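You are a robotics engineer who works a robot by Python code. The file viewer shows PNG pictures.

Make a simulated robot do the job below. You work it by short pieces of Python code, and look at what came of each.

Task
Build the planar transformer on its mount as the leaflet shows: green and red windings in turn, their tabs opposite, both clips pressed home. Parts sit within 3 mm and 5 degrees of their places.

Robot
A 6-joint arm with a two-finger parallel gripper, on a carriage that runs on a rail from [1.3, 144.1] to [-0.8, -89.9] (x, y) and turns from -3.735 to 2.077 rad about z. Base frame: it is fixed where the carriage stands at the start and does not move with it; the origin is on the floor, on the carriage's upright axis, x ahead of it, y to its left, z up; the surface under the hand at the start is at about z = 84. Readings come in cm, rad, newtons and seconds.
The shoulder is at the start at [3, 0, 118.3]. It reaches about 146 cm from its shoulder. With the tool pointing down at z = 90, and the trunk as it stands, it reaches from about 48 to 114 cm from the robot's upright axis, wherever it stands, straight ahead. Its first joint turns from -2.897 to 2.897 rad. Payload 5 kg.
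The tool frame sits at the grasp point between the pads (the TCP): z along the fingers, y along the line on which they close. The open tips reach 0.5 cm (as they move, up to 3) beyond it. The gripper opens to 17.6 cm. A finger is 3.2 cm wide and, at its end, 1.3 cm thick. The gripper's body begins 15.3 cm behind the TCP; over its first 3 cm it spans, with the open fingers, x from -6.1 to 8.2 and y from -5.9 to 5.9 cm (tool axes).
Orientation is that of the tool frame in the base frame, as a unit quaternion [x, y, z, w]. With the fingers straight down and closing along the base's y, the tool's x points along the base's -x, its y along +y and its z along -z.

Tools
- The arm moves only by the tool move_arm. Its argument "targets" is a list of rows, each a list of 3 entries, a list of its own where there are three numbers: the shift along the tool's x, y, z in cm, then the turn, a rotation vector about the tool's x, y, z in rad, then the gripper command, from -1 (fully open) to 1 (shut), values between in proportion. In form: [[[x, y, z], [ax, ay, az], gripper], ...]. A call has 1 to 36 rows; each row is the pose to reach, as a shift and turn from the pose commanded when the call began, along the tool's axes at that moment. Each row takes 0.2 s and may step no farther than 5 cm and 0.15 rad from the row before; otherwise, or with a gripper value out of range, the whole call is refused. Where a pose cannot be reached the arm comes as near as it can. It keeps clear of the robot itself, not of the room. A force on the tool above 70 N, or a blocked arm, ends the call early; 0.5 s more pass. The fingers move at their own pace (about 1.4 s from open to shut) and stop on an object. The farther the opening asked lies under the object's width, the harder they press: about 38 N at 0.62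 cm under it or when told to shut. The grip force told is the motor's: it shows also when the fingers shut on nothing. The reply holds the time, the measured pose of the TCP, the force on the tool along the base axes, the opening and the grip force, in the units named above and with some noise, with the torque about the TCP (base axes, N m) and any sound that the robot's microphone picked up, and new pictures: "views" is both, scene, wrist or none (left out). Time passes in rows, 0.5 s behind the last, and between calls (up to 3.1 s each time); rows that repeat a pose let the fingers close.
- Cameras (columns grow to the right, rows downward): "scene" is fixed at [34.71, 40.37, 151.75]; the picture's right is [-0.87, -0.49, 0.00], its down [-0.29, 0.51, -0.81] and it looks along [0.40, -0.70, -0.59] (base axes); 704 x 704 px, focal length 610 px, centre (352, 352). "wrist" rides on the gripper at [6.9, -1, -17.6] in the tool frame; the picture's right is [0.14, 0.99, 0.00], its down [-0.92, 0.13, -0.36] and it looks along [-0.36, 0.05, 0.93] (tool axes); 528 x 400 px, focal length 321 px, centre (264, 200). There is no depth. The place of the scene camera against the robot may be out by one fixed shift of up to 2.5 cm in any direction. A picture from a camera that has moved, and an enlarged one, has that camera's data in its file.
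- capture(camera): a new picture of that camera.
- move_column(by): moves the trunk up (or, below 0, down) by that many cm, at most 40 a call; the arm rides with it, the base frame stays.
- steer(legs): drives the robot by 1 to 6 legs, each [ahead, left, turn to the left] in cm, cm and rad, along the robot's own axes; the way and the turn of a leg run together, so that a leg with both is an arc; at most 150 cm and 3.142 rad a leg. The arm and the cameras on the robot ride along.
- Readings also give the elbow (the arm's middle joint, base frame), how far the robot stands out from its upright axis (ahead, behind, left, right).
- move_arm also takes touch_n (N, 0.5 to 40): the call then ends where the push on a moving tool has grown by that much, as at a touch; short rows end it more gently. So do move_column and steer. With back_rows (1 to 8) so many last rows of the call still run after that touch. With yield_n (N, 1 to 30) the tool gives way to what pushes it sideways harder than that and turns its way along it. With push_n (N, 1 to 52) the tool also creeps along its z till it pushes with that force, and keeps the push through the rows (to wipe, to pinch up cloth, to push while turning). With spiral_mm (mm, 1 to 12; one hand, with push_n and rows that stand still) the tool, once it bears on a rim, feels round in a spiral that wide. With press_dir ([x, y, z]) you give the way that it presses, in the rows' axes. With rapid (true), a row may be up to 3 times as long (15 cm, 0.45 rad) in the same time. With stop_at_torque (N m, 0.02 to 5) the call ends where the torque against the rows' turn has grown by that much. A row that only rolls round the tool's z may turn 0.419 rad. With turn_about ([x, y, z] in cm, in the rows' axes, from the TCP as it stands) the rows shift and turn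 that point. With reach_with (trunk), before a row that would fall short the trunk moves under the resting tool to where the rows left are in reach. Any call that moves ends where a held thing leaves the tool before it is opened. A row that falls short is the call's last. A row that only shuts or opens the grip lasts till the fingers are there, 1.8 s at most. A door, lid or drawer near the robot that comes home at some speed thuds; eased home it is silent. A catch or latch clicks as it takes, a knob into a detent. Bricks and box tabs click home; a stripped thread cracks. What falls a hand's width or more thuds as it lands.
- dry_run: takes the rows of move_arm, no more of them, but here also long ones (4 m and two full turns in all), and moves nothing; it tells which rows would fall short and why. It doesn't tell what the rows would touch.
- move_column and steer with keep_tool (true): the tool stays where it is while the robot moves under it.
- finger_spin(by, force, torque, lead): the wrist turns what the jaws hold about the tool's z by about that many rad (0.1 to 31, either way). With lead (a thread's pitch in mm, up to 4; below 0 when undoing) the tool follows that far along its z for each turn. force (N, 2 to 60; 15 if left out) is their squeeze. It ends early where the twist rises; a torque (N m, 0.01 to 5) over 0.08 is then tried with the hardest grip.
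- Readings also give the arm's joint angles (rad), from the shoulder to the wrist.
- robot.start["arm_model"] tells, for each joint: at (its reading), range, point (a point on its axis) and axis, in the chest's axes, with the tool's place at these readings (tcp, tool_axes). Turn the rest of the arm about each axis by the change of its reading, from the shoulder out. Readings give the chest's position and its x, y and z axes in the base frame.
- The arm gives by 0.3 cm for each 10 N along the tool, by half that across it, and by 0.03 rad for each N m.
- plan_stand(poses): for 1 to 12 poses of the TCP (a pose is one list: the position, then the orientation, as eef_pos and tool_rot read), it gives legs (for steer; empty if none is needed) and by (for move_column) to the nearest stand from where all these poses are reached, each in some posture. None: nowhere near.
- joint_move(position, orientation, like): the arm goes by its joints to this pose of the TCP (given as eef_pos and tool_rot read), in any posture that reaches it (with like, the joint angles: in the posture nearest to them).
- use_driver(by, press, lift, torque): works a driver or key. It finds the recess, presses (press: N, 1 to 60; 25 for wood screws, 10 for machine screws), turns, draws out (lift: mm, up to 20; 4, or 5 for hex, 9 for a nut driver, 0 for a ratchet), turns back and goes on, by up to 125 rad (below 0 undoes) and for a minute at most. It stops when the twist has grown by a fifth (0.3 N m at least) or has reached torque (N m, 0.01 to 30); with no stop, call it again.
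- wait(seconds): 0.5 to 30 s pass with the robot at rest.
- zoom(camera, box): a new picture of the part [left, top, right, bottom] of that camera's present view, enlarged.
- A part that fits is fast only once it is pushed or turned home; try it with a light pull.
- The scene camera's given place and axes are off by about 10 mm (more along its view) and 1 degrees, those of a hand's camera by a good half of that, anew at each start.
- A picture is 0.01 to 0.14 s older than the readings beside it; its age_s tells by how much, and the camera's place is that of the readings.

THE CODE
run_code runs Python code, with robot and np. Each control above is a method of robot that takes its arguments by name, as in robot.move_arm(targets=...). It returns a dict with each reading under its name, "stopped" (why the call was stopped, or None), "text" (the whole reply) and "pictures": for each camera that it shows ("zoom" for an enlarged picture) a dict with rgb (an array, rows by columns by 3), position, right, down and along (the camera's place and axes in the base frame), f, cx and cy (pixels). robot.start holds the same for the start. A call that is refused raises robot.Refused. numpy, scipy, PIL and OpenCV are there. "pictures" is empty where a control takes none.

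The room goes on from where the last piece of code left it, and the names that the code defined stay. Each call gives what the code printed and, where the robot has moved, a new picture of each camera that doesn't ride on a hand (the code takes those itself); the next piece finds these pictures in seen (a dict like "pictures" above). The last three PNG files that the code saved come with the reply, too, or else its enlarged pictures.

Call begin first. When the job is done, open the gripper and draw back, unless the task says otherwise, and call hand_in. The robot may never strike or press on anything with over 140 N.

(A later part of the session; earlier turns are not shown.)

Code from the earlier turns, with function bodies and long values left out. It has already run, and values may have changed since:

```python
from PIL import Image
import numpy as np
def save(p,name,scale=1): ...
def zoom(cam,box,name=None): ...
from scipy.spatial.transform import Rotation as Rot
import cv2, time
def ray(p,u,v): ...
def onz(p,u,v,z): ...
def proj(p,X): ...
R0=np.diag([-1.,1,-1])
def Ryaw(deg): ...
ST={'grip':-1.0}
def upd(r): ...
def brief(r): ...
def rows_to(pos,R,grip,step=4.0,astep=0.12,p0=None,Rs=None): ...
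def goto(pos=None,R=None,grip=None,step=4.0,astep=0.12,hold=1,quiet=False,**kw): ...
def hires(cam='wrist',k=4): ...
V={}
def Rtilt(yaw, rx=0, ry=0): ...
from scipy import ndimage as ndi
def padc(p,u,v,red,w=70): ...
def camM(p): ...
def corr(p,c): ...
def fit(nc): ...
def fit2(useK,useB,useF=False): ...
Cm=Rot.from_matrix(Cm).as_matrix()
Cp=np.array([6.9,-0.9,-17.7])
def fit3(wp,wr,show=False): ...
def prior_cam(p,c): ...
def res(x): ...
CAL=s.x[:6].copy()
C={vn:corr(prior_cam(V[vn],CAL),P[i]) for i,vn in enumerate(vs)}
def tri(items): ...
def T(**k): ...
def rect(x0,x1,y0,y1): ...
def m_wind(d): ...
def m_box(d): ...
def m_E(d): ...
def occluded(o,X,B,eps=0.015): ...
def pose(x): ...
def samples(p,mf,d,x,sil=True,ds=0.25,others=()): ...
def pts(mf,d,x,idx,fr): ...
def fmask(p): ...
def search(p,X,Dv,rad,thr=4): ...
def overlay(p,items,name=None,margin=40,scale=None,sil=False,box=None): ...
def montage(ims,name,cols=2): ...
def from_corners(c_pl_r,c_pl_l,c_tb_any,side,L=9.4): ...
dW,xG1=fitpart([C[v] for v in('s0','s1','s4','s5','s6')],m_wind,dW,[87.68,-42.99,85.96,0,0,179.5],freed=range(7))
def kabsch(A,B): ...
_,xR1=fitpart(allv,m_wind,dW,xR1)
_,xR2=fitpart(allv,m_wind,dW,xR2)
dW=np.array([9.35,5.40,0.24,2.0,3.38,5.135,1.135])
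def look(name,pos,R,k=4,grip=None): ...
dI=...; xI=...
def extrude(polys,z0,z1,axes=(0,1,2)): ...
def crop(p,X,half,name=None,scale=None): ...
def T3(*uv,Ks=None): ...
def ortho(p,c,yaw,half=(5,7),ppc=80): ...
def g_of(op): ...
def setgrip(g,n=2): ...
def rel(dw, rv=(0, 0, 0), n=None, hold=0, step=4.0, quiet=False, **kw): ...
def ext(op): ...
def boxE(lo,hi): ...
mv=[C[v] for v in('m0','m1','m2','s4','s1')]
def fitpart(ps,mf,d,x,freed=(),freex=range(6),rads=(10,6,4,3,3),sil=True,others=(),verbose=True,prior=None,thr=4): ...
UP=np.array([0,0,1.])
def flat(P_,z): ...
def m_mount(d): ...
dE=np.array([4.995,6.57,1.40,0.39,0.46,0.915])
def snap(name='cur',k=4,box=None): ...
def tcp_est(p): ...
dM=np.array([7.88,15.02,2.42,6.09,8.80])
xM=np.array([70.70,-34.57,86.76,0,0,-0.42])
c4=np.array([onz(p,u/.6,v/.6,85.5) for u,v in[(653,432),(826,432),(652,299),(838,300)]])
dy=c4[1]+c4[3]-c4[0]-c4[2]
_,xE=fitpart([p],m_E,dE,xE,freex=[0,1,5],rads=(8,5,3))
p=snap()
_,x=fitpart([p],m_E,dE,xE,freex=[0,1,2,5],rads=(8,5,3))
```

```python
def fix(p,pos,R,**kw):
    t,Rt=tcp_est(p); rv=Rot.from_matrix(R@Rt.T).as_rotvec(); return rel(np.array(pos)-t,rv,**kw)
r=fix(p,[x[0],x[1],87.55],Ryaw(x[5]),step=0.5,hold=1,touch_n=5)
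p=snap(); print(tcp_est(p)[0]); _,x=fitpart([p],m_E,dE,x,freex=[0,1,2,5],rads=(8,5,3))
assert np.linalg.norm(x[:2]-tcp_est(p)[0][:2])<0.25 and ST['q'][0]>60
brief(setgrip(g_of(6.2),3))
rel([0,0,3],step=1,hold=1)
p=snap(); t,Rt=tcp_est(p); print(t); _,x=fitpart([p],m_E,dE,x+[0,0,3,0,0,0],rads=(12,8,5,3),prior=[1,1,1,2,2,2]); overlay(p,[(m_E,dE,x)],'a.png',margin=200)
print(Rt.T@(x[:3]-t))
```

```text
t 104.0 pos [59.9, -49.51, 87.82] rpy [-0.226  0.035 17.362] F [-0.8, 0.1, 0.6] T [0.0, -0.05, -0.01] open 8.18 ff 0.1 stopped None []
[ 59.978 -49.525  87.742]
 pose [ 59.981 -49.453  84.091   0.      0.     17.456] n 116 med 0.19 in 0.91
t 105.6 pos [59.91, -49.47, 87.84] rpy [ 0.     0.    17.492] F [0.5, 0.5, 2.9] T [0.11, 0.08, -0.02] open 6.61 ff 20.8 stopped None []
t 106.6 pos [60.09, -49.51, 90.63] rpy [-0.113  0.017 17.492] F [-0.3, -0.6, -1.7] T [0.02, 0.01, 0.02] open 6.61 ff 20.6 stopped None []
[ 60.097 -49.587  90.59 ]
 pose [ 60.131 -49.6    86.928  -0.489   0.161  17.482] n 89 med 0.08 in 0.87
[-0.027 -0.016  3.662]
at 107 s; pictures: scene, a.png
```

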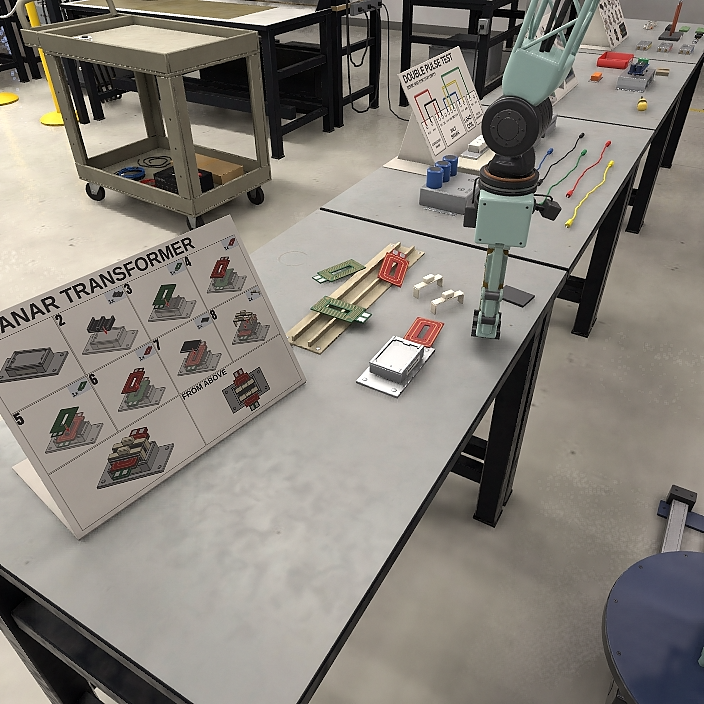

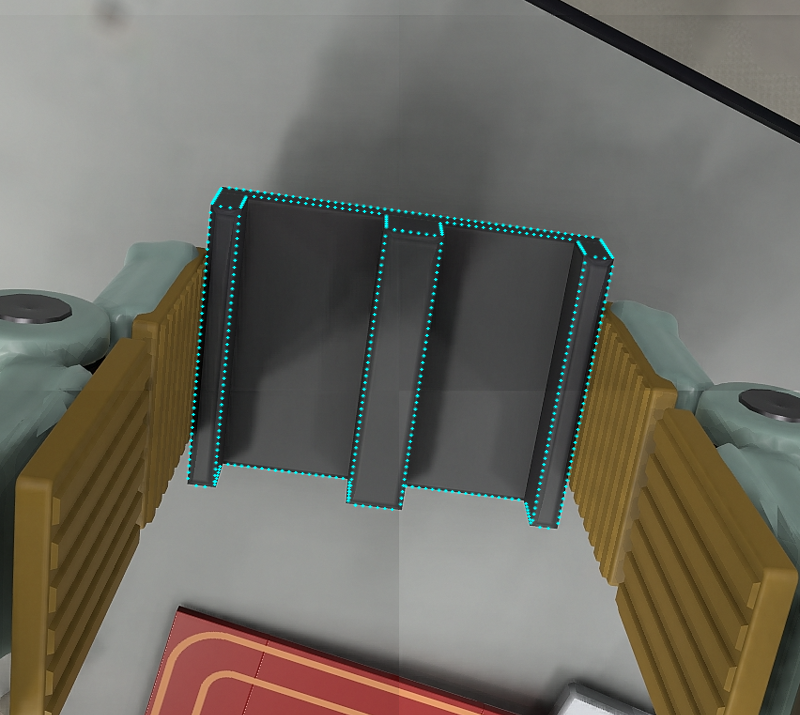

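```python
def to_tool(p,x):
    t,Rt=tcp_est(p); R,c=pose(x); return Rt.T@R,Rt.T@(c-t)
def from_tool(p,h):
    t,Rt=tcp_est(p); return np.r_[t+Rt@h[1],Rot.from_matrix(Rt@h[0]).as_euler('xyz',degrees=True)]
def localize(p,others=(),rads=(12,8,4,3),verbose=True):
    # shift/turn the camera so that the mount lies at xM
    _,x=fitpart([p],m_mount,dM,xM,freex=[0,1,2,5],rads=rads,others=others,thr=3,verbose=verbose,prior=[.1,.1,.07,1,1,.3])
    R1,t1=pose(x); R2,t2=pose(xM); D=R2@R1.T; q=dict(p)
    q.update(position=t2+D@(p['position']-t1),right=D@p['right'],down=D@p['down'],along=D@p['along']); return q
hE=to_tool(p,x)
goto([62,-47,93],Ryaw(10),quiet=True); goto([xM[0],xM[1],91.6],Ryaw(xM[5]),hold=2)
p=snap(); x=from_tool(p,hE); q=localize(p,others=[(m_E,dE,x),(m_wind,dW,xR1)])
_,x=fitpart([q],m_E,dE,from_tool(q,hE),rads=(5,3),prior=[.1,.1,.05,1,1,1]); print(x-xM,to_tool(q,x)[1])
overlay(q,[(m_E,dE,x),(m_mount,dM,xM)],'a.png',margin=30,scale=1.3)
```

```text
t 109.6 pos [70.56, -34.69, 91.45] rpy [-0.457 -0.232 -0.687] F [0.2, 0.1, -1.1] T [0.0, -0.01, 0.02] open 6.61 ff 20.9 stopped None []
 pose [ 70.716 -34.6    86.611   0.      0.     -0.429] n 133 med 0.31 in 0.98
 pose [ 70.69  -34.742  87.941  -1.621   0.25   -0.891] n 89 med 0.38 in 0.85
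[-0.01  -0.172  1.181 -1.621  0.25  -0.471] [-0.02  -0.016  3.643]
at 110 s; pictures: scene, a.png
```

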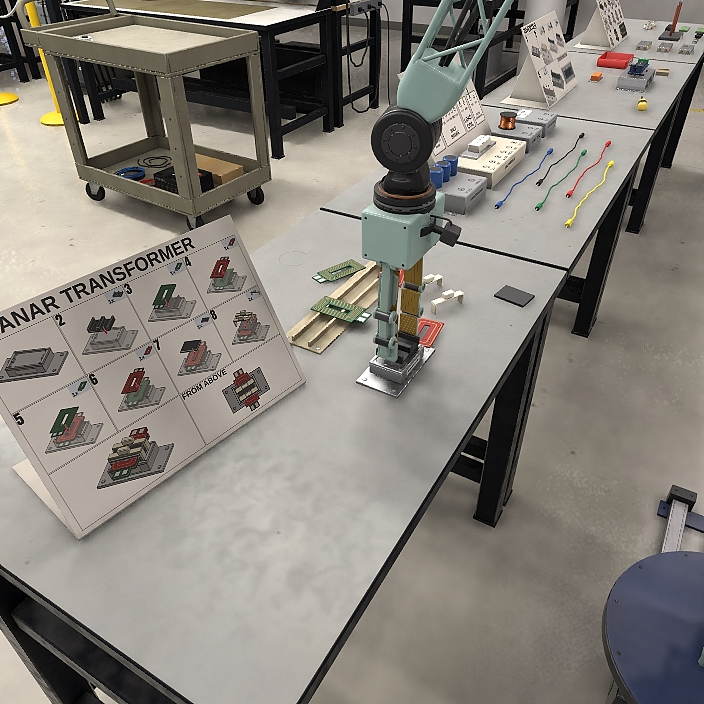

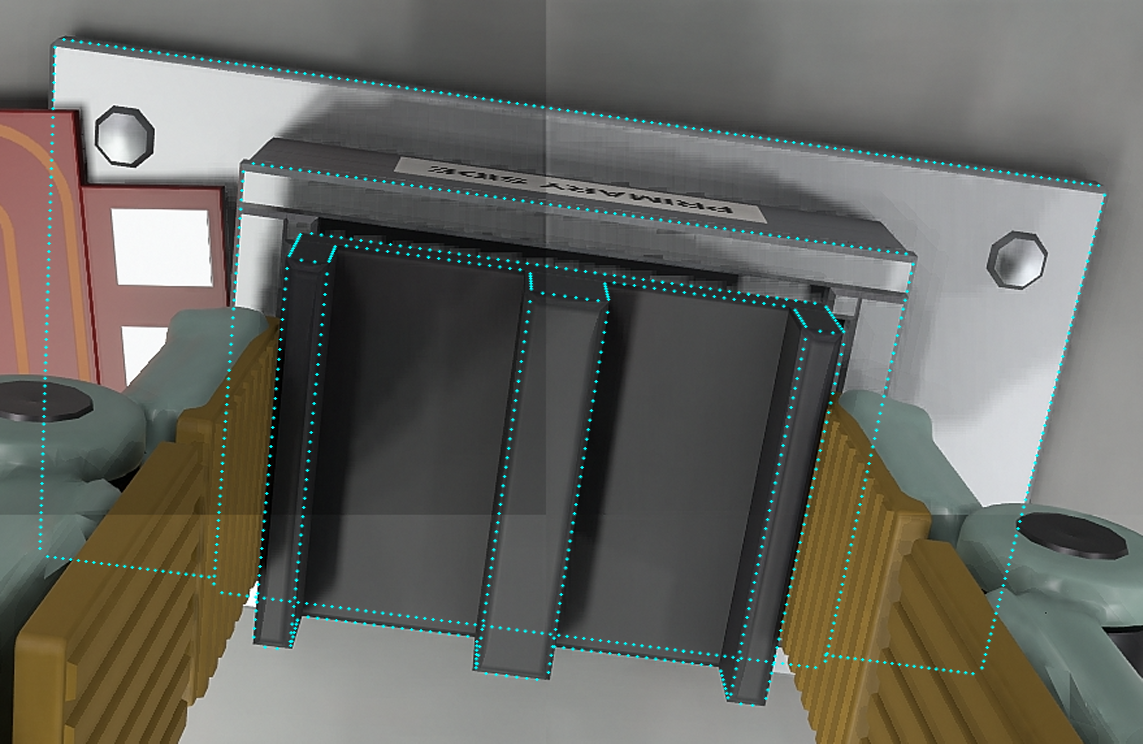

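```python
def search(p,X,Dv,rad,thr=4):
    uv=proj(p,X); tv=proj(p,X+Dv*1e-3)-uv; tv/=np.linalg.norm(tv,axis=1)[:,None]; nv=np.c_[-tv[:,1],tv[:,0]]
    s_=np.arange(-rad-1,rad+1.01,0.5); a_=np.arange(-3,4,1.5)
    G=uv[:,None,None,:]+nv[:,None,None,:]*s_[None,:,None,None]+tv[:,None,None,:]*a_[None,None,:,None]-0.5
    H,Wd=p['rgb'].shape[:2]; ok=(G[...,0].min((1,2))>0)&(G[...,0].max((1,2))<Wd-1)&(G[...,1].min((1,2))>0)&(G[...,1].max((1,2))<H-1)
    I=np.stack([ndi.map_coordinates(p['rgb'][...,c],[G[...,1],G[...,0]],order=1,output=float,mode='nearest').mean(2) for c in range(3)],-1)
    dI_=(I[:,4:]-I[:,:-4])/2; g=np.linalg.norm(dI_,axis=2); ss=s_[2:-2]
    pk=np.zeros_like(g,bool); pk[:,1:-1]=(g[:,1:-1]>=g[:,:-2])&(g[:,1:-1]>=g[:,2:])
    if ST.get('polar'):
        out=np.cross(Dv,UP); sg=np.sign(((proj(p,X+out*1e-3)-uv)*nv).sum(1)); pk&=(dI_.sum(2)*sg[:,None]<0)
    k=np.argmax(pk*np.sqrt(g)*np.exp(-0.5*(ss/(rad*0.7))**2),1); r_=np.arange(len(k)); ok&=pk[r_,k]&(g[r_,k]>thr); k=np.clip(k,1,len(ss)-2)
    den=g[r_,k-1]-2*g[r_,k]+g[r_,k+1]; off=ss[k]+0.5*np.clip(0.5*(g[r_,k-1]-g[r_,k+1])/np.where(den==0,-1,den),-1,1)
    ui=np.clip(uv.astype(int),0,[Wd-1,H-1]); ok&=~fmask(p)[ui[:,1],ui[:,0]]
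    return uv+nv*off[:,None],nv,ok
def fitmount(ps,d,x,**kw):
    ST['polar']=True
    try: return fitpart(ps,m_mount,d,x,thr=3,**kw)
    finally: ST['polar']=False
def localize(p,others=(),rads=(12,8,4,3),verbose=True):
    _,x=fitmount([p],dM,xM,freex=[0,1,2,5],rads=rads,others=others,verbose=verbose,prior=[.1,.1,.07,1,1,.3])
    R1,t1=pose(x); R2,t2=pose(xM); D=R2@R1.T; q=dict(p)
    q.update(position=t2+D@(p['position']-t1),right=D@p['right'],down=D@p['down'],along=D@p['along']); return q
for pp in mv[:4]: fitmount([pp],dM,xM,freed=[0,1,2,3,4],freex=[0,1,5],rads=(6,4,3),others=[(m_wind,dW,xR1)])
Ls=[localize(pp,[(m_wind,dW,xR1)]) for pp in mv[:3]]
q=localize(p,others=[(m_E,dE,x),(m_wind,dW,xR1)])
# compare the near screws and the rim in ortho views
ims=[]
for L_ in (Ls[1],Ls[0],q):
    ims.append(np.vstack([ortho(L_,[*(xM[:2]+[-3.0,0]),84.45],xM[5],(0.9,7.7),90),ortho(L_,[*(xM[:2]+[-2.7,0]),86.76],xM[5],(0.7,7.7),90)]))
M=np.vstack(ims)
for k in range(3):
    y0=k*ims[0].shape[0]
    for yy in(y0+81,y0+162+63-31): M[yy,::6]=(0,255,255)
for yy in(-6.5,6.5,-4.4,4.4): M[::6,int((7.7+yy)*90)]=(0,255,255)
Image.fromarray(M).save('a.png')
_,x=fitpart([q],m_E,dE,from_tool(q,hE),rads=(5,3),prior=[.1,.1,.05,.2,.2,1]); print(x-xM,to_tool(q,x)[1])
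```

```text
dims [ 7.826 14.826  2.299  6.08   8.784] pose [ 70.763 -34.603  86.76    0.      0.     -0.36 ] n 268 med 0.23 in 1.0
dims [ 7.874 14.933  2.426  6.091  8.716] pose [ 70.724 -34.549  86.76    0.      0.     -0.419] n 228 med 0.04 in 0.99
dims [ 7.88  15.034  2.439  6.096  8.797] pose [ 70.67  -34.563  86.76    0.      0.     -0.437] n 268 med 0.15 in 1.0
dims [ 7.878 15.023  2.412  6.087  8.807] pose [ 70.686 -34.562  86.76    0.      0.     -0.443] n 252 med 0.05 in 1.0
 pose [ 70.757 -34.591  86.721   0.      0.     -0.361] n 269 med 0.15 in 1.0
 pose [ 70.725 -34.589  86.75    0.      0.     -0.422] n 223 med 0.11 in 0.96
 pose [ 70.67  -34.56   86.76    0.      0.     -0.441] n 268 med 0.21 in 1.0
 pose [ 70.716 -34.6    86.611   0.      0.     -0.428] n 131 med 0.31 in 0.99
 pose [ 70.695 -34.741  87.927  -0.79    0.075  -0.583] n 90 med 0.28 in 0.78
[-0.005 -0.171  1.167 -0.79   0.075 -0.163] [-0.025 -0.015  3.657]
at 110 s; pictures: a.png
```

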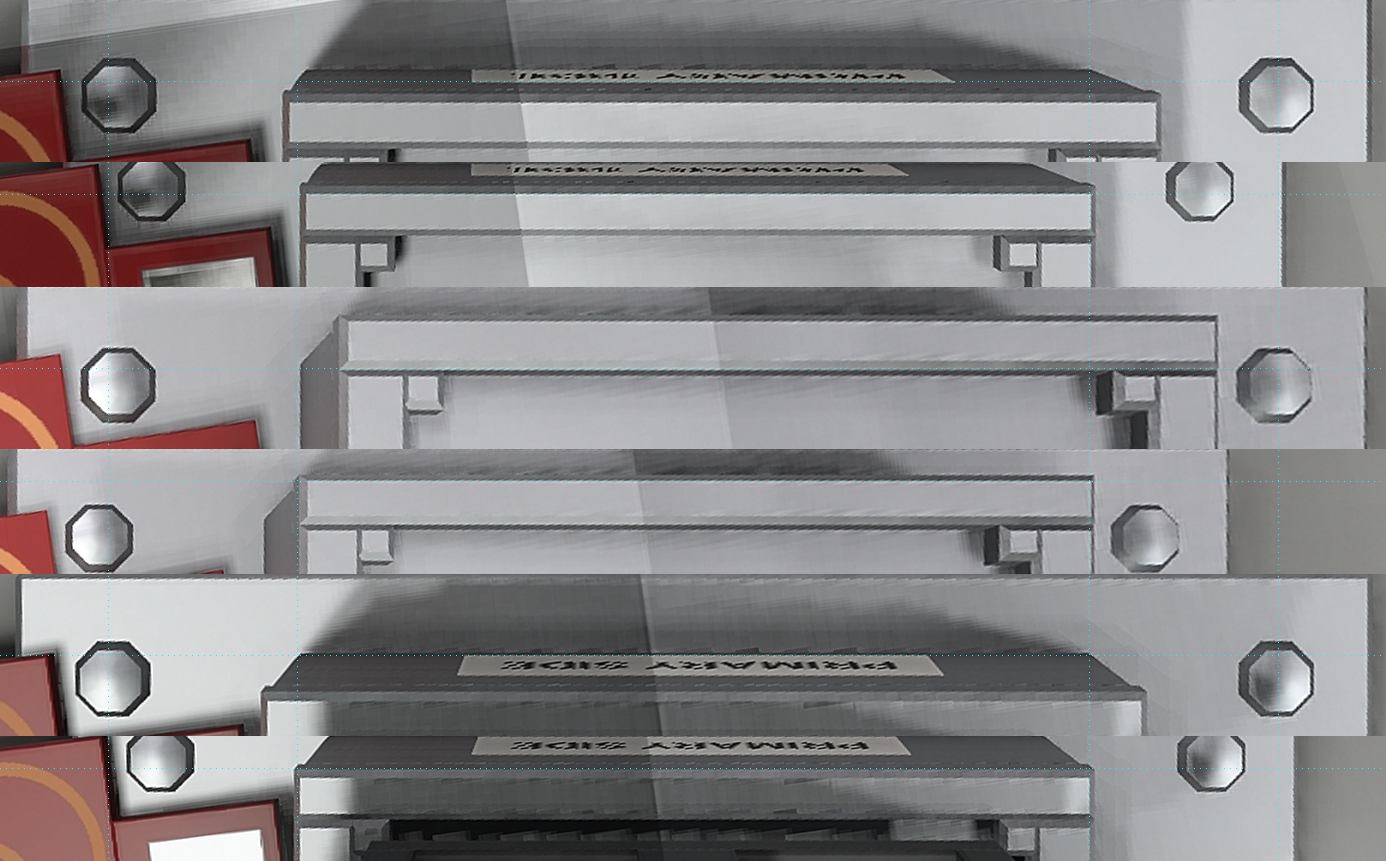

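```python
def samples(p,mf,d,x,sil=True,ds=0.25,others=()):
    E,B=mf(np.array(d,float)); R,t=pose(x); o=R.T@(p['position']-t); idx=[];fr=[]
    for i,(a,b,n1,n2) in enumerate(E):
        m=(a+b)/2; f1=n1@(o-m)>0; f2=n2@(o-m)>0
        if (f1!=f2) or (not sil and f1):
            l=np.linalg.norm(b-a); n=int(l/ds)
            if l>0.28: n=max(n,4)
            if n>=2: idx+=[i]*(n-1); fr+=list(np.arange(1,n)/n)
    idx=np.array(idx,int);fr=np.array(fr)
    A=np.array([e[0] for e in E]);Bb=np.array([e[1] for e in E]); X=A[idx]+(Bb-A)[idx]*fr[:,None]
    ok=~occluded(o,X,B)
    for mf2,d2,x2 in others:
        R2,t2=pose(x2); ok&=~occluded(R2.T@(p['position']-t2),(X@R.T+t-t2)@R2,mf2(np.array(d2,float))[1],-0.03)
    return idx[ok],fr[ok]
def flat2(P_,z):
    E=[]
    for a,b,_,_ in flat(P_,z):
        n=np.cross(b-a,UP); n/=np.linalg.norm(n); E.append((a,b,UP,n-0.1*UP))
    return E
def m_mount(d):
    bx,by,zb,fx,fy,sx,sy,sr,sz=d
    B=[([-fx/2,-fy/2,-zb],[fx/2,fy/2,-0.02])]
    E=flat2(rect(-bx/2,bx/2,-by/2,by/2),-zb)+flat2(rect(-fx/2,fx/2,-fy/2,fy/2),0)
    for a in(-1,1):
        for b in(-1,1):
            oc=[(a*sx+sr*np.cos(t),b*sy+sr*np.sin(t)) for t in -np.arange(8)*np.pi/4]; E+=flat(oc,-sz)*2
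    return E,B
dM=np.array([7.88,15.02,2.42,6.09,8.80,2.84,6.42,0.43,2.33])
oth=[(m_wind,dW,xR1)]
for pp in mv[:4]: fitmount([pp],dM,xM,freed=[0,1,3,4,5,6,7],freex=[0,1,5],rads=(6,4,3),others=oth)
dM2,xM2=fitmount(mv[:4],dM,xM,freed=range(9),freex=[0,1,5],rads=(6,4,3),others=oth)
for pp in mv[:4]: fitmount([pp],dM2,xM2,freex=[0,1,2,5],rads=(6,4,3),others=oth)
fitmount([p],dM2,xM2,freex=[0,1,2,5],rads=(8,6,4,3),others=oth+[(m_E,dE,x)])
overlay(mv[1],[(m_mount,dM2,xM2)],'a.png',scale=1.5,sil=True)
```

```text
dims [ 7.867 14.944  2.42   6.08   8.738  2.81   6.42   0.455  2.33 ] pose [ 70.761 -34.582  86.76    0.      0.     -0.371] n 429 med 0.26 in 0.99
dims [ 7.861 14.932  2.42   6.112  8.716  2.814  6.431  0.457  2.33 ] pose [ 70.714 -34.551  86.76    0.      0.     -0.418] n 382 med 0.22 in 0.99
dims [ 7.874 15.048  2.42   6.096  8.803  2.813  6.431  0.457  2.33 ] pose [ 70.669 -34.572  86.76    0.      0.     -0.439] n 460 med 0.26 in 0.98
dims [ 7.877 14.982  2.42   6.086  8.755  2.816  6.434  0.458  2.33 ] pose [ 70.684 -34.536  86.76    0.      0.     -0.434] n 404 med 0.2 in 0.99
dims [ 7.866 15.027  2.412  6.09   8.796  2.807  6.416  0.456  2.264] pose [ 70.678 -34.566  86.76    0.      0.     -0.434] n 1467 med 0.53 in 0.82
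 pose [ 70.759 -34.598  86.727   0.      0.     -0.372] n 436 med 0.29 in 1.0
 pose [ 70.717 -34.578  86.735   0.      0.     -0.427] n 375 med 0.7 in 0.84
 pose [ 70.669 -34.562  86.767   0.      0.     -0.437] n 460 med 0.21 in 1.0
 pose [ 70.678 -34.569  86.775   0.      0.     -0.431] n 407 med 0.36 in 0.96
 pose [ 70.77  -34.629  86.688   0.      0.     -0.459] n 136 med 0.69 in 0.83
at 110 s; pictures: a.png
```

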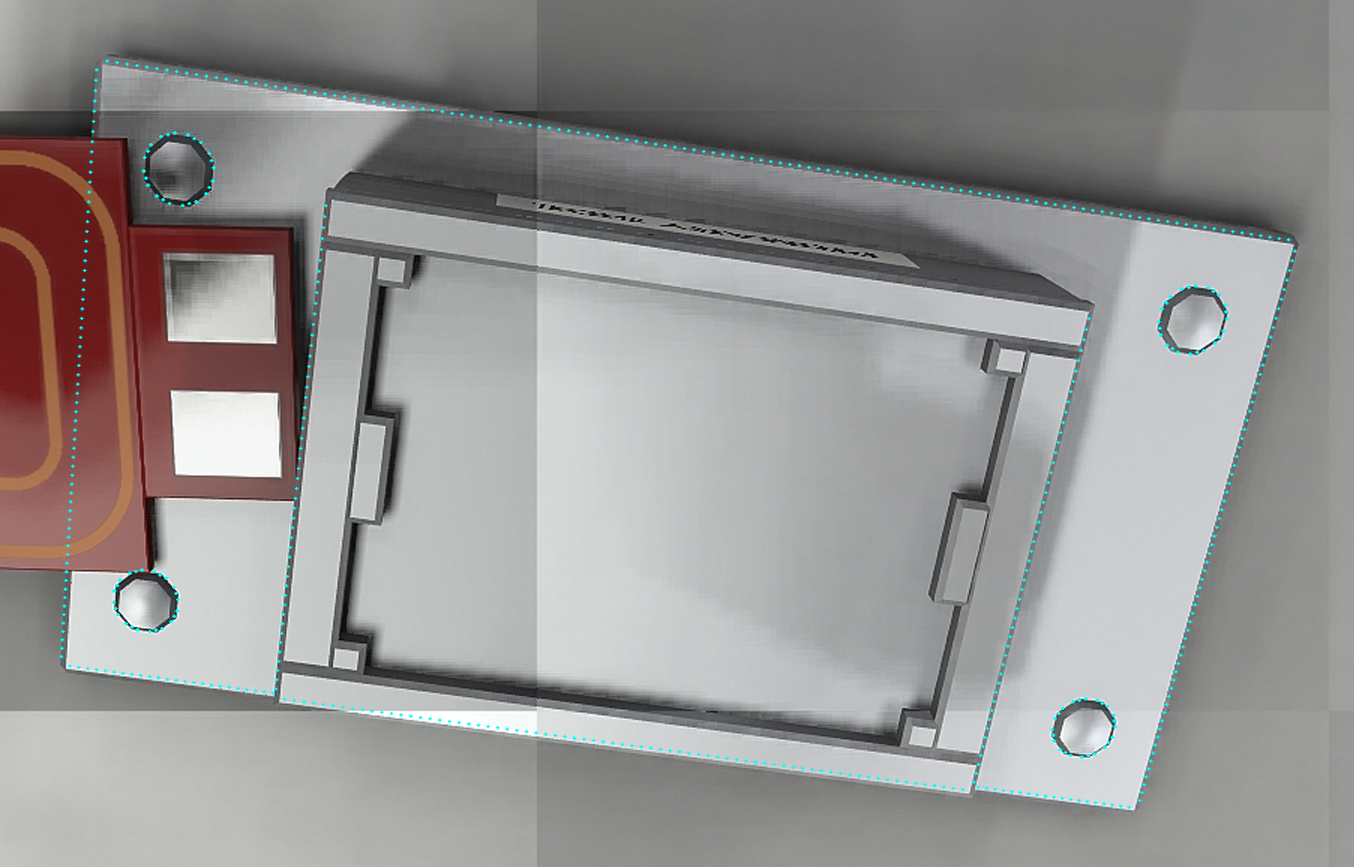

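```python
dM=np.array([7.87,15.02,2.42,6.09,8.79,2.813,6.43,0.457,2.33])
def ang(a): return (a+180)%360-180
def measure(mf,d,h,others=(),prior=[.1,.1,.05,.2,.2,1],p=None,rads=(5,3)):
    p=p or snap(); x=from_tool(p,h); q=localize(p,others=list(others)+[(mf,d,x)],rads=(8,6,4,3))
    _,x=fitpart([q],mf,d,from_tool(q,h),rads=rads,prior=prior); return q,x
def nudge(q,x,goal,yaw,level=False,**kw):
    # move the held part (pose x) so that its origin gets to goal with the given yaw
    t,Rt=tcp_est(q); R,c=pose(x)
    D=Rot.from_matrix(Rot.from_euler('z',yaw,degrees=True).as_matrix()@R.T) if level else Rot.from_euler('z',ang(yaw-x[5]),degrees=True)
    dw=np.array(goal)-(t+D.apply(c-t)); print('nudge',dw,np.degrees(D.as_rotvec())); return rel(dw,D.as_rotvec(),**kw)
q,x=measure(m_E,dE,hE,oth,p=p); print(x-xM)
t,Rt=tcp_est(q); print(Rot.from_matrix(Rt@R0.T).as_euler('xyz',degrees=True))
x[3]=-0.45; x[4]=0
nudge(q,x,[xM[0],xM[1],xM[2]+0.45],xM[5],level=True,step=0.3,hold=2)
q,x=measure(m_E,dE,hE,oth); print(x-xM); overlay(q,[(m_E,dE,x),(m_mount,dM,xM)],'a.png',margin=30,scale=1.3)
```

```text
pose [ 70.786 -34.626  86.7     0.      0.     -0.448] n 139 med 0.69 in 0.81
 pose [ 70.627 -34.714  87.829  -0.786   0.033  -0.566] n 97 med 0.33 in 0.79
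[-0.073 -0.144  1.069 -0.786  0.033 -0.146]
[-0.392 -0.125 -0.551]
nudge [ 0.073  0.115 -0.619] [ 0.45  -0.004  0.146]
t 111.1 pos [70.78, -34.8, 90.94] rpy [ 0.23  -0.228 -0.573] F [0.4, -0.2, -1.1] T [0.0, -0.01, -0.03] open 6.61 ff 20.7 stopped None []
 pose [ 70.72  -34.685  86.667   0.      0.     -0.451] n 134 med 0.81 in 0.78
 pose [ 70.82  -34.602  87.306  -0.096   0.006  -0.478] n 96 med 0.19 in 0.77
[ 0.12  -0.032  0.546 -0.096  0.006 -0.058]
at 112 s; pictures: scene, a.png
```

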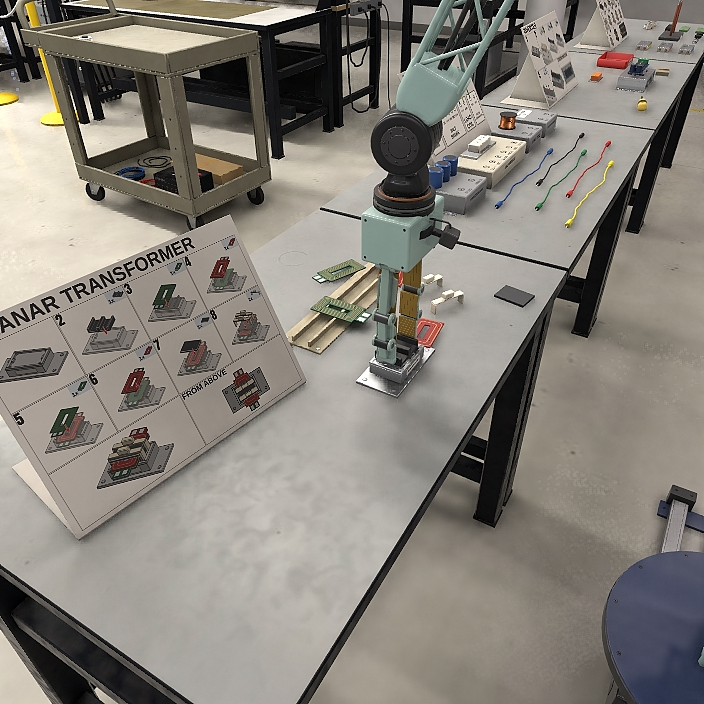

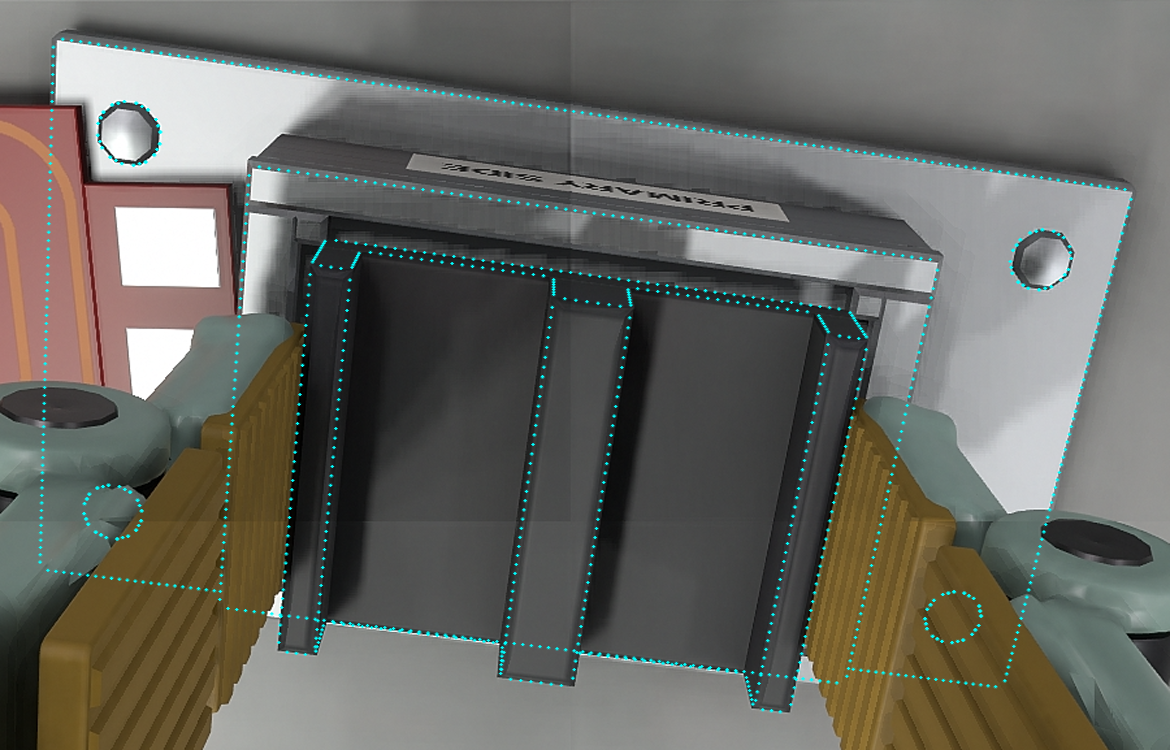

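```python
rel([-0.12,0.03,-0.25],n=2,hold=1)
q,x=measure(m_E,dE,hE,oth); print(x-xM)
```

```text
t 112.5 pos [70.64, -34.55, 90.54] rpy [ 0.23  -0.228 -0.573] F [-0.9, -0.5, -1.0] T [0.03, 0.0, -0.02] open 6.61 ff 20.7 stopped None []
 pose [ 70.671 -34.599  86.697   0.      0.     -0.458] n 149 med 0.75 in 0.83
 pose [ 70.7   -34.549  86.918  -0.195  -0.083  -0.476] n 97 med 0.14 in 0.82
[ 0.     0.021  0.158 -0.195 -0.083 -0.056]
at 113 s; pictures: scene, 474_zoom.png, 475_zoom.png, 476_zoom.png
```

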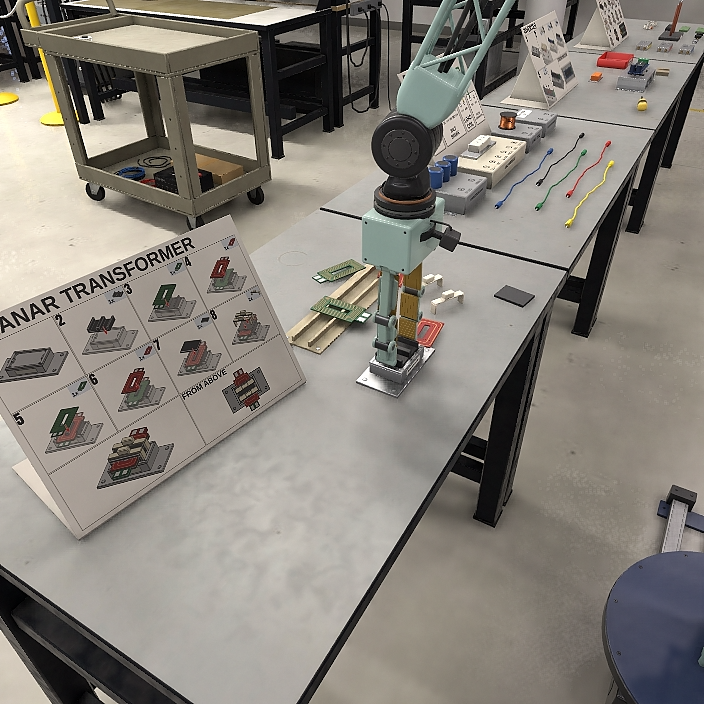

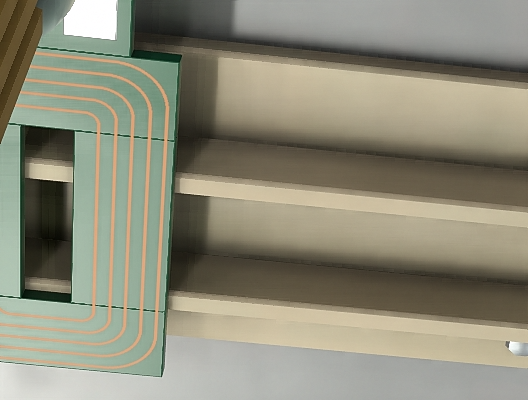

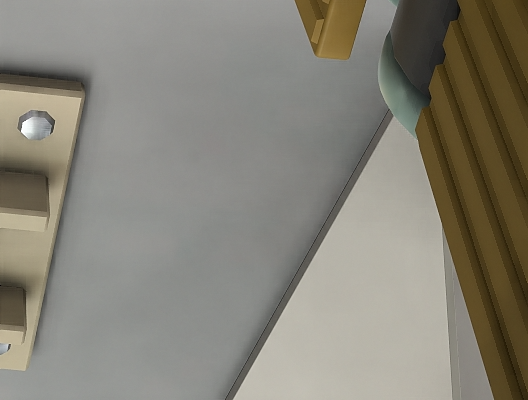

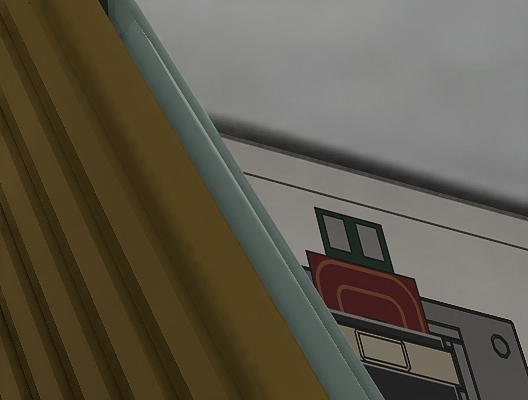

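```python
rel([0,0,-0.9],n=12,touch_n=4)
q,x=measure(m_E,dE,hE,oth); print(x-xM,ST['r']['mean force']); overlay(q,[(m_E,dE,x),(m_mount,dM,xM)],'a.png',margin=30,scale=1.0)
```

```text
t 114.7 pos [70.68, -34.53, 90.36] rpy [ 0.23  -0.113 -0.573] F [-0.6, -0.4, -0.5] T [0.03, 0.01, -0.01] open 6.61 ff 20.9 stopped stopped in row 6: the force on the tool changed by as much as was asked; the commanded pose now lies on the row's line, as far along as the tool got ["stopped in row 6: the force on the tool changed by as much as was asked; the commanded pose now lies on the row's line, as far along as the tool got"]
 pose [ 70.733 -34.548  86.762   0.      0.     -0.406] n 157 med 0.69 in 0.81
 pose [ 70.645 -34.55   86.74   -0.194  -0.12   -0.517] n 96 med 0.84 in 0.69
[-0.055  0.02  -0.02  -0.194 -0.12  -0.097] [-0.23, 0.23, -0.11]
at 115 s; pictures: scene, a.png
```

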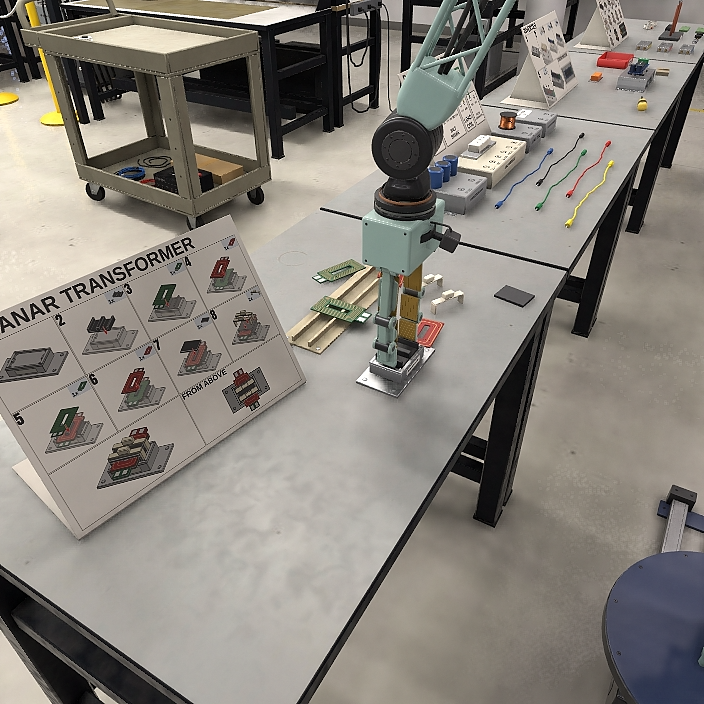

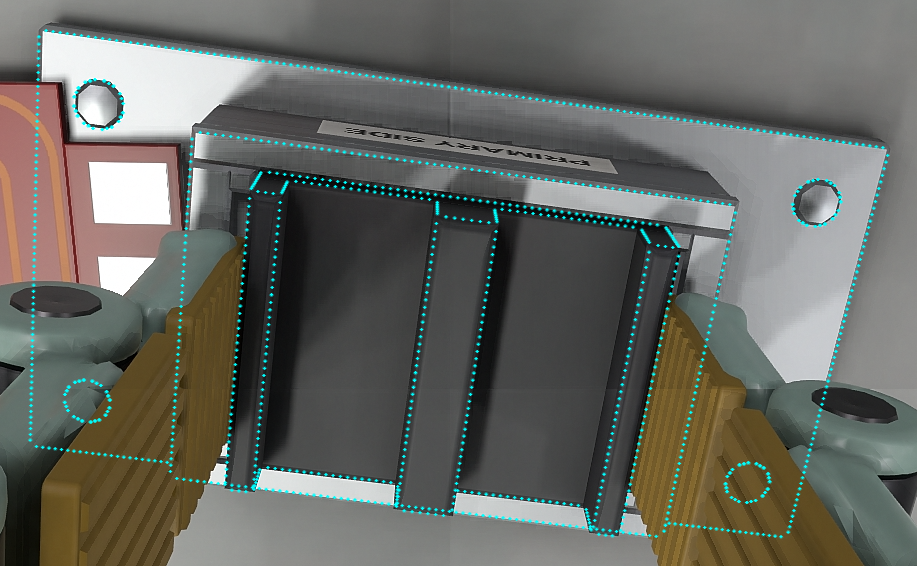

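```python
_,x2=fitpart([q],m_E,dE,x,rads=(8,5,3),prior=[.3,.3,.2,1,3,1]); print(x2-xM,to_tool(q,x2)[1],hE[1])
K=crop(q,[xM[0],xM[1],87],300,'a.png')
zoom('scene',[365,325,425,385],'b.png')
```

```text
pose [ 70.563 -34.559  86.91   -0.688  -3.036  -0.7  ] n 93 med 0.31 in 0.92
[-0.137  0.011  0.15  -0.688 -3.036 -0.28 ] [ 0.079 -0.017  3.447] [-0.027 -0.016  3.662]
at 115 s; pictures: a.png, b.png
```

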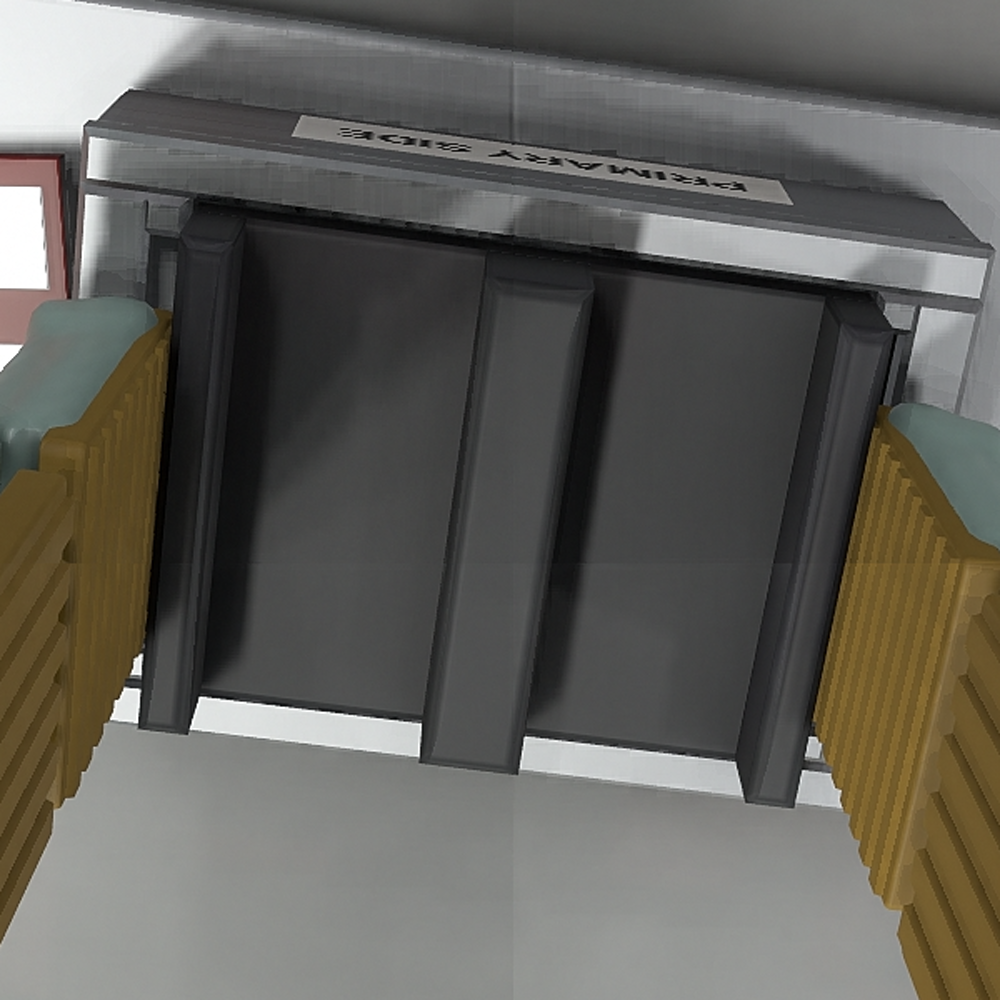

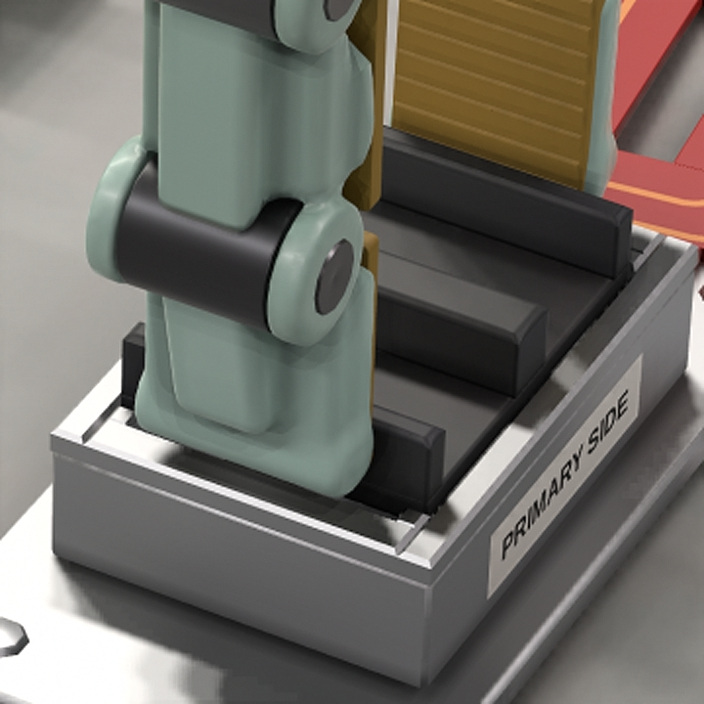

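```python
u,v=proj(q,[xM[0],xM[1],87])[0].astype(int)
A=p['rgb'][v-230:v+230,u-260:u+260]; B=q['rgb'][v-230:v+230,u-260:u+260]
ga=cv2.cvtColor(A,cv2.COLOR_RGB2GRAY); gb=cv2.cvtColor(B,cv2.COLOR_RGB2GRAY)
D=np.clip(np.dstack([ga,gb,gb])*1.7,0,255).astype(np.uint8)
Image.fromarray(cv2.resize(D,None,fx=2,fy=2,interpolation=cv2.INTER_CUBIC)).save('a.png')
```

```text
at 115 s; pictures: a.png
```

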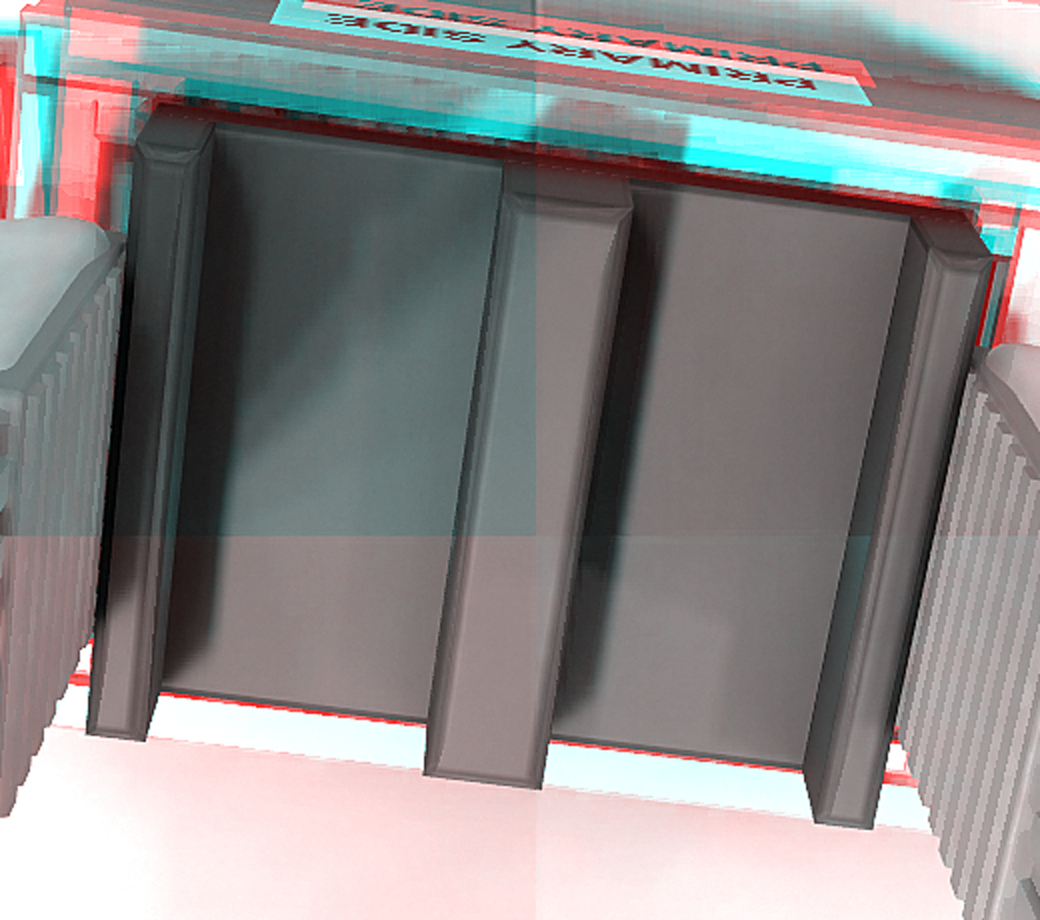

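```python
print(from_tool(q,hE)-xM)
def held(mf,d,h,others=(),name=None):
    p=snap(); x=from_tool(p,h); q=localize(p,others=list(others)+[(mf,d,x)],rads=(8,6,4,3),verbose=False); x=from_tool(q,h)
    e=x-xM; e[5]=ang(e[5]); print('offset',e,'q',np.round(ST['q'],2),'F',ST['r']['mean force'])
    overlay(q,[(mf,d,x),(m_mount,dM,xM)],name or 'a.png',margin=30,scale=0.8); return q,x
rel([0.06,-0.02,0.08],n=1,hold=1,quiet=True); q,x=held(m_E,dE,hE,oth)
```

```text
[-0.031  0.013 -0.065 -0.116 -0.019 -0.085]
offset [-0.01   0.01  -0.006 -0.149  0.246  0.011] q [157.     0.87   0.8 ] F [-3.75, 0.93, -1.56]
at 116 s; pictures: scene, a.png
```

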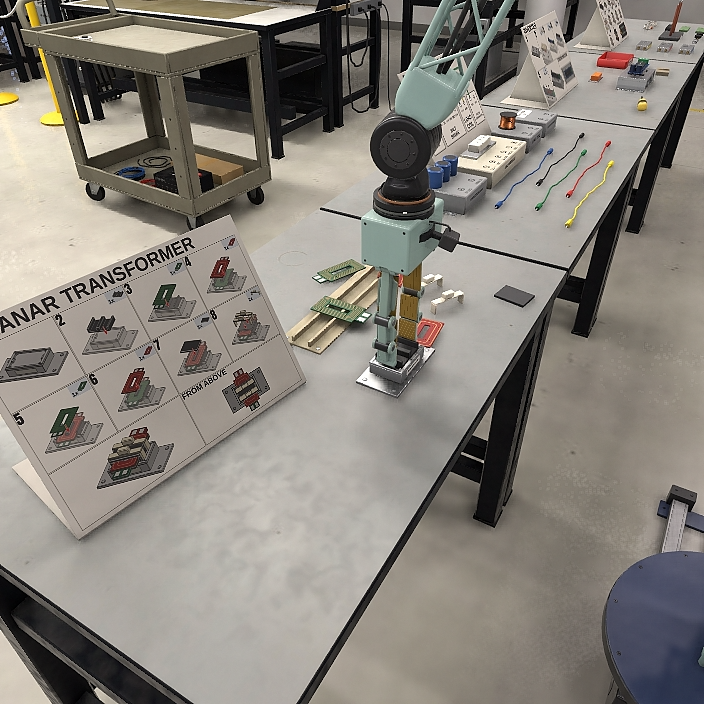

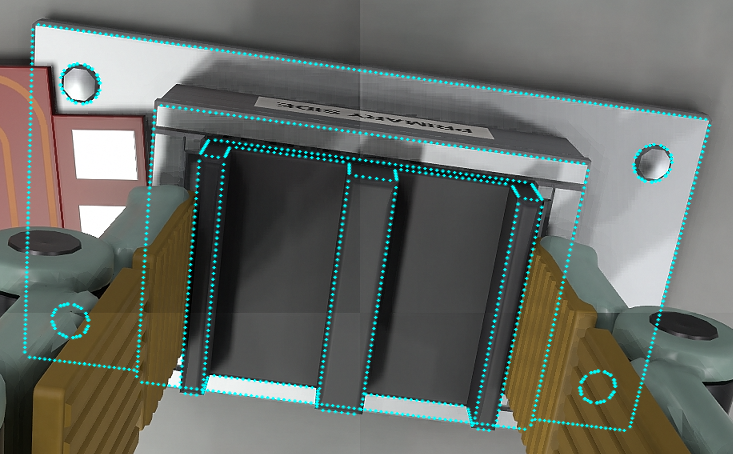

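```python
rel([-0.06,0.01,0],n=1,hold=2,quiet=True); print(ST['r']['mean force'])
for i in range(5):
    r=rel([0,0,-0.1],n=1,hold=3,quiet=True); print(i,r['eef_pos'],r['mean force'],r['torque'])
    if r['mean force'][2]>6: break
q,x=held(m_E,dE,hE,oth)
```

```text
[-1.19, -0.05, -1.68]
0 [70.66, -34.53, 90.43] [-0.59, -0.18, -0.6] [0.04, 0.03, 0.01]
1 [70.67, -34.53, 90.42] [-0.16, -0.81, 2.3] [0.04, 0.12, 0.01]
2 [70.68, -34.52, 90.41] [-2.97, -1.73, 5.32] [0.07, 0.2, 0.07]
3 [70.68, -34.52, 90.41] [-3.28, -2.14, 8.36] [0.03, 0.19, 0.03]
offset [-0.005  0.044 -0.084 -0.185  0.319 -0.005] q [153.     0.77   0.81] F [-2.79, -2.3, 8.63]
at 121 s; pictures: scene, a.png
```

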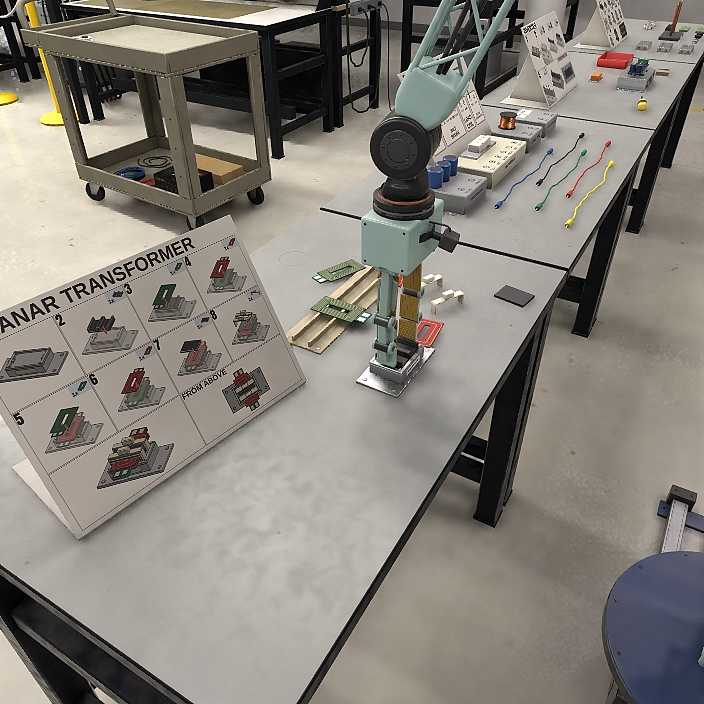

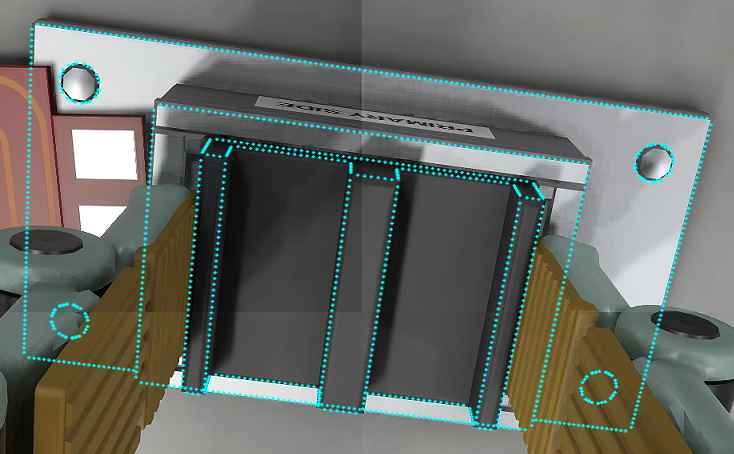

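```python
rel([-0.03,-0.02,0.22],n=1,hold=2,quiet=True); print(ST['r']['mean force'])
def scene_tiles(box=(290,215,525,450),n=2):
    x0,y0,x1,y1=box; w=(x1-x0)/n; h=(y1-y0)/n; out=np.zeros((704*n,704*n,3),np.uint8)
    for i in range(n):
        for j in range(n):
            z=robot.zoom(camera='scene',box=[x0+j*w,y0+i*h,x0+(j+1)*w,y0+(i+1)*h])['pictures']['zoom']; out[i*704:(i+1)*704,j*704:(j+1)*704]=z['rgb']
            if i==0 and j==0: q=dict(z)
    q['rgb']=out; return q
SC=scene_tiles(); save(SC,'a.png'); print({k:v for k,v in SC.items() if k!='rgb'})
```

```text
[-0.54, -0.48, 3.37]
{'position': array([ 34.71,  40.37, 151.75]), 'right': array([-0.872, -0.49 ,  0.   ]), 'down': array([-0.288,  0.513, -0.808]), 'along': array([ 0.396, -0.705, -0.589]), 'f': 3657.0, 'cx': 371.5, 'cy': 820.8, 'age_s': 0.045}
at 122 s; pictures: scene, a.png
```

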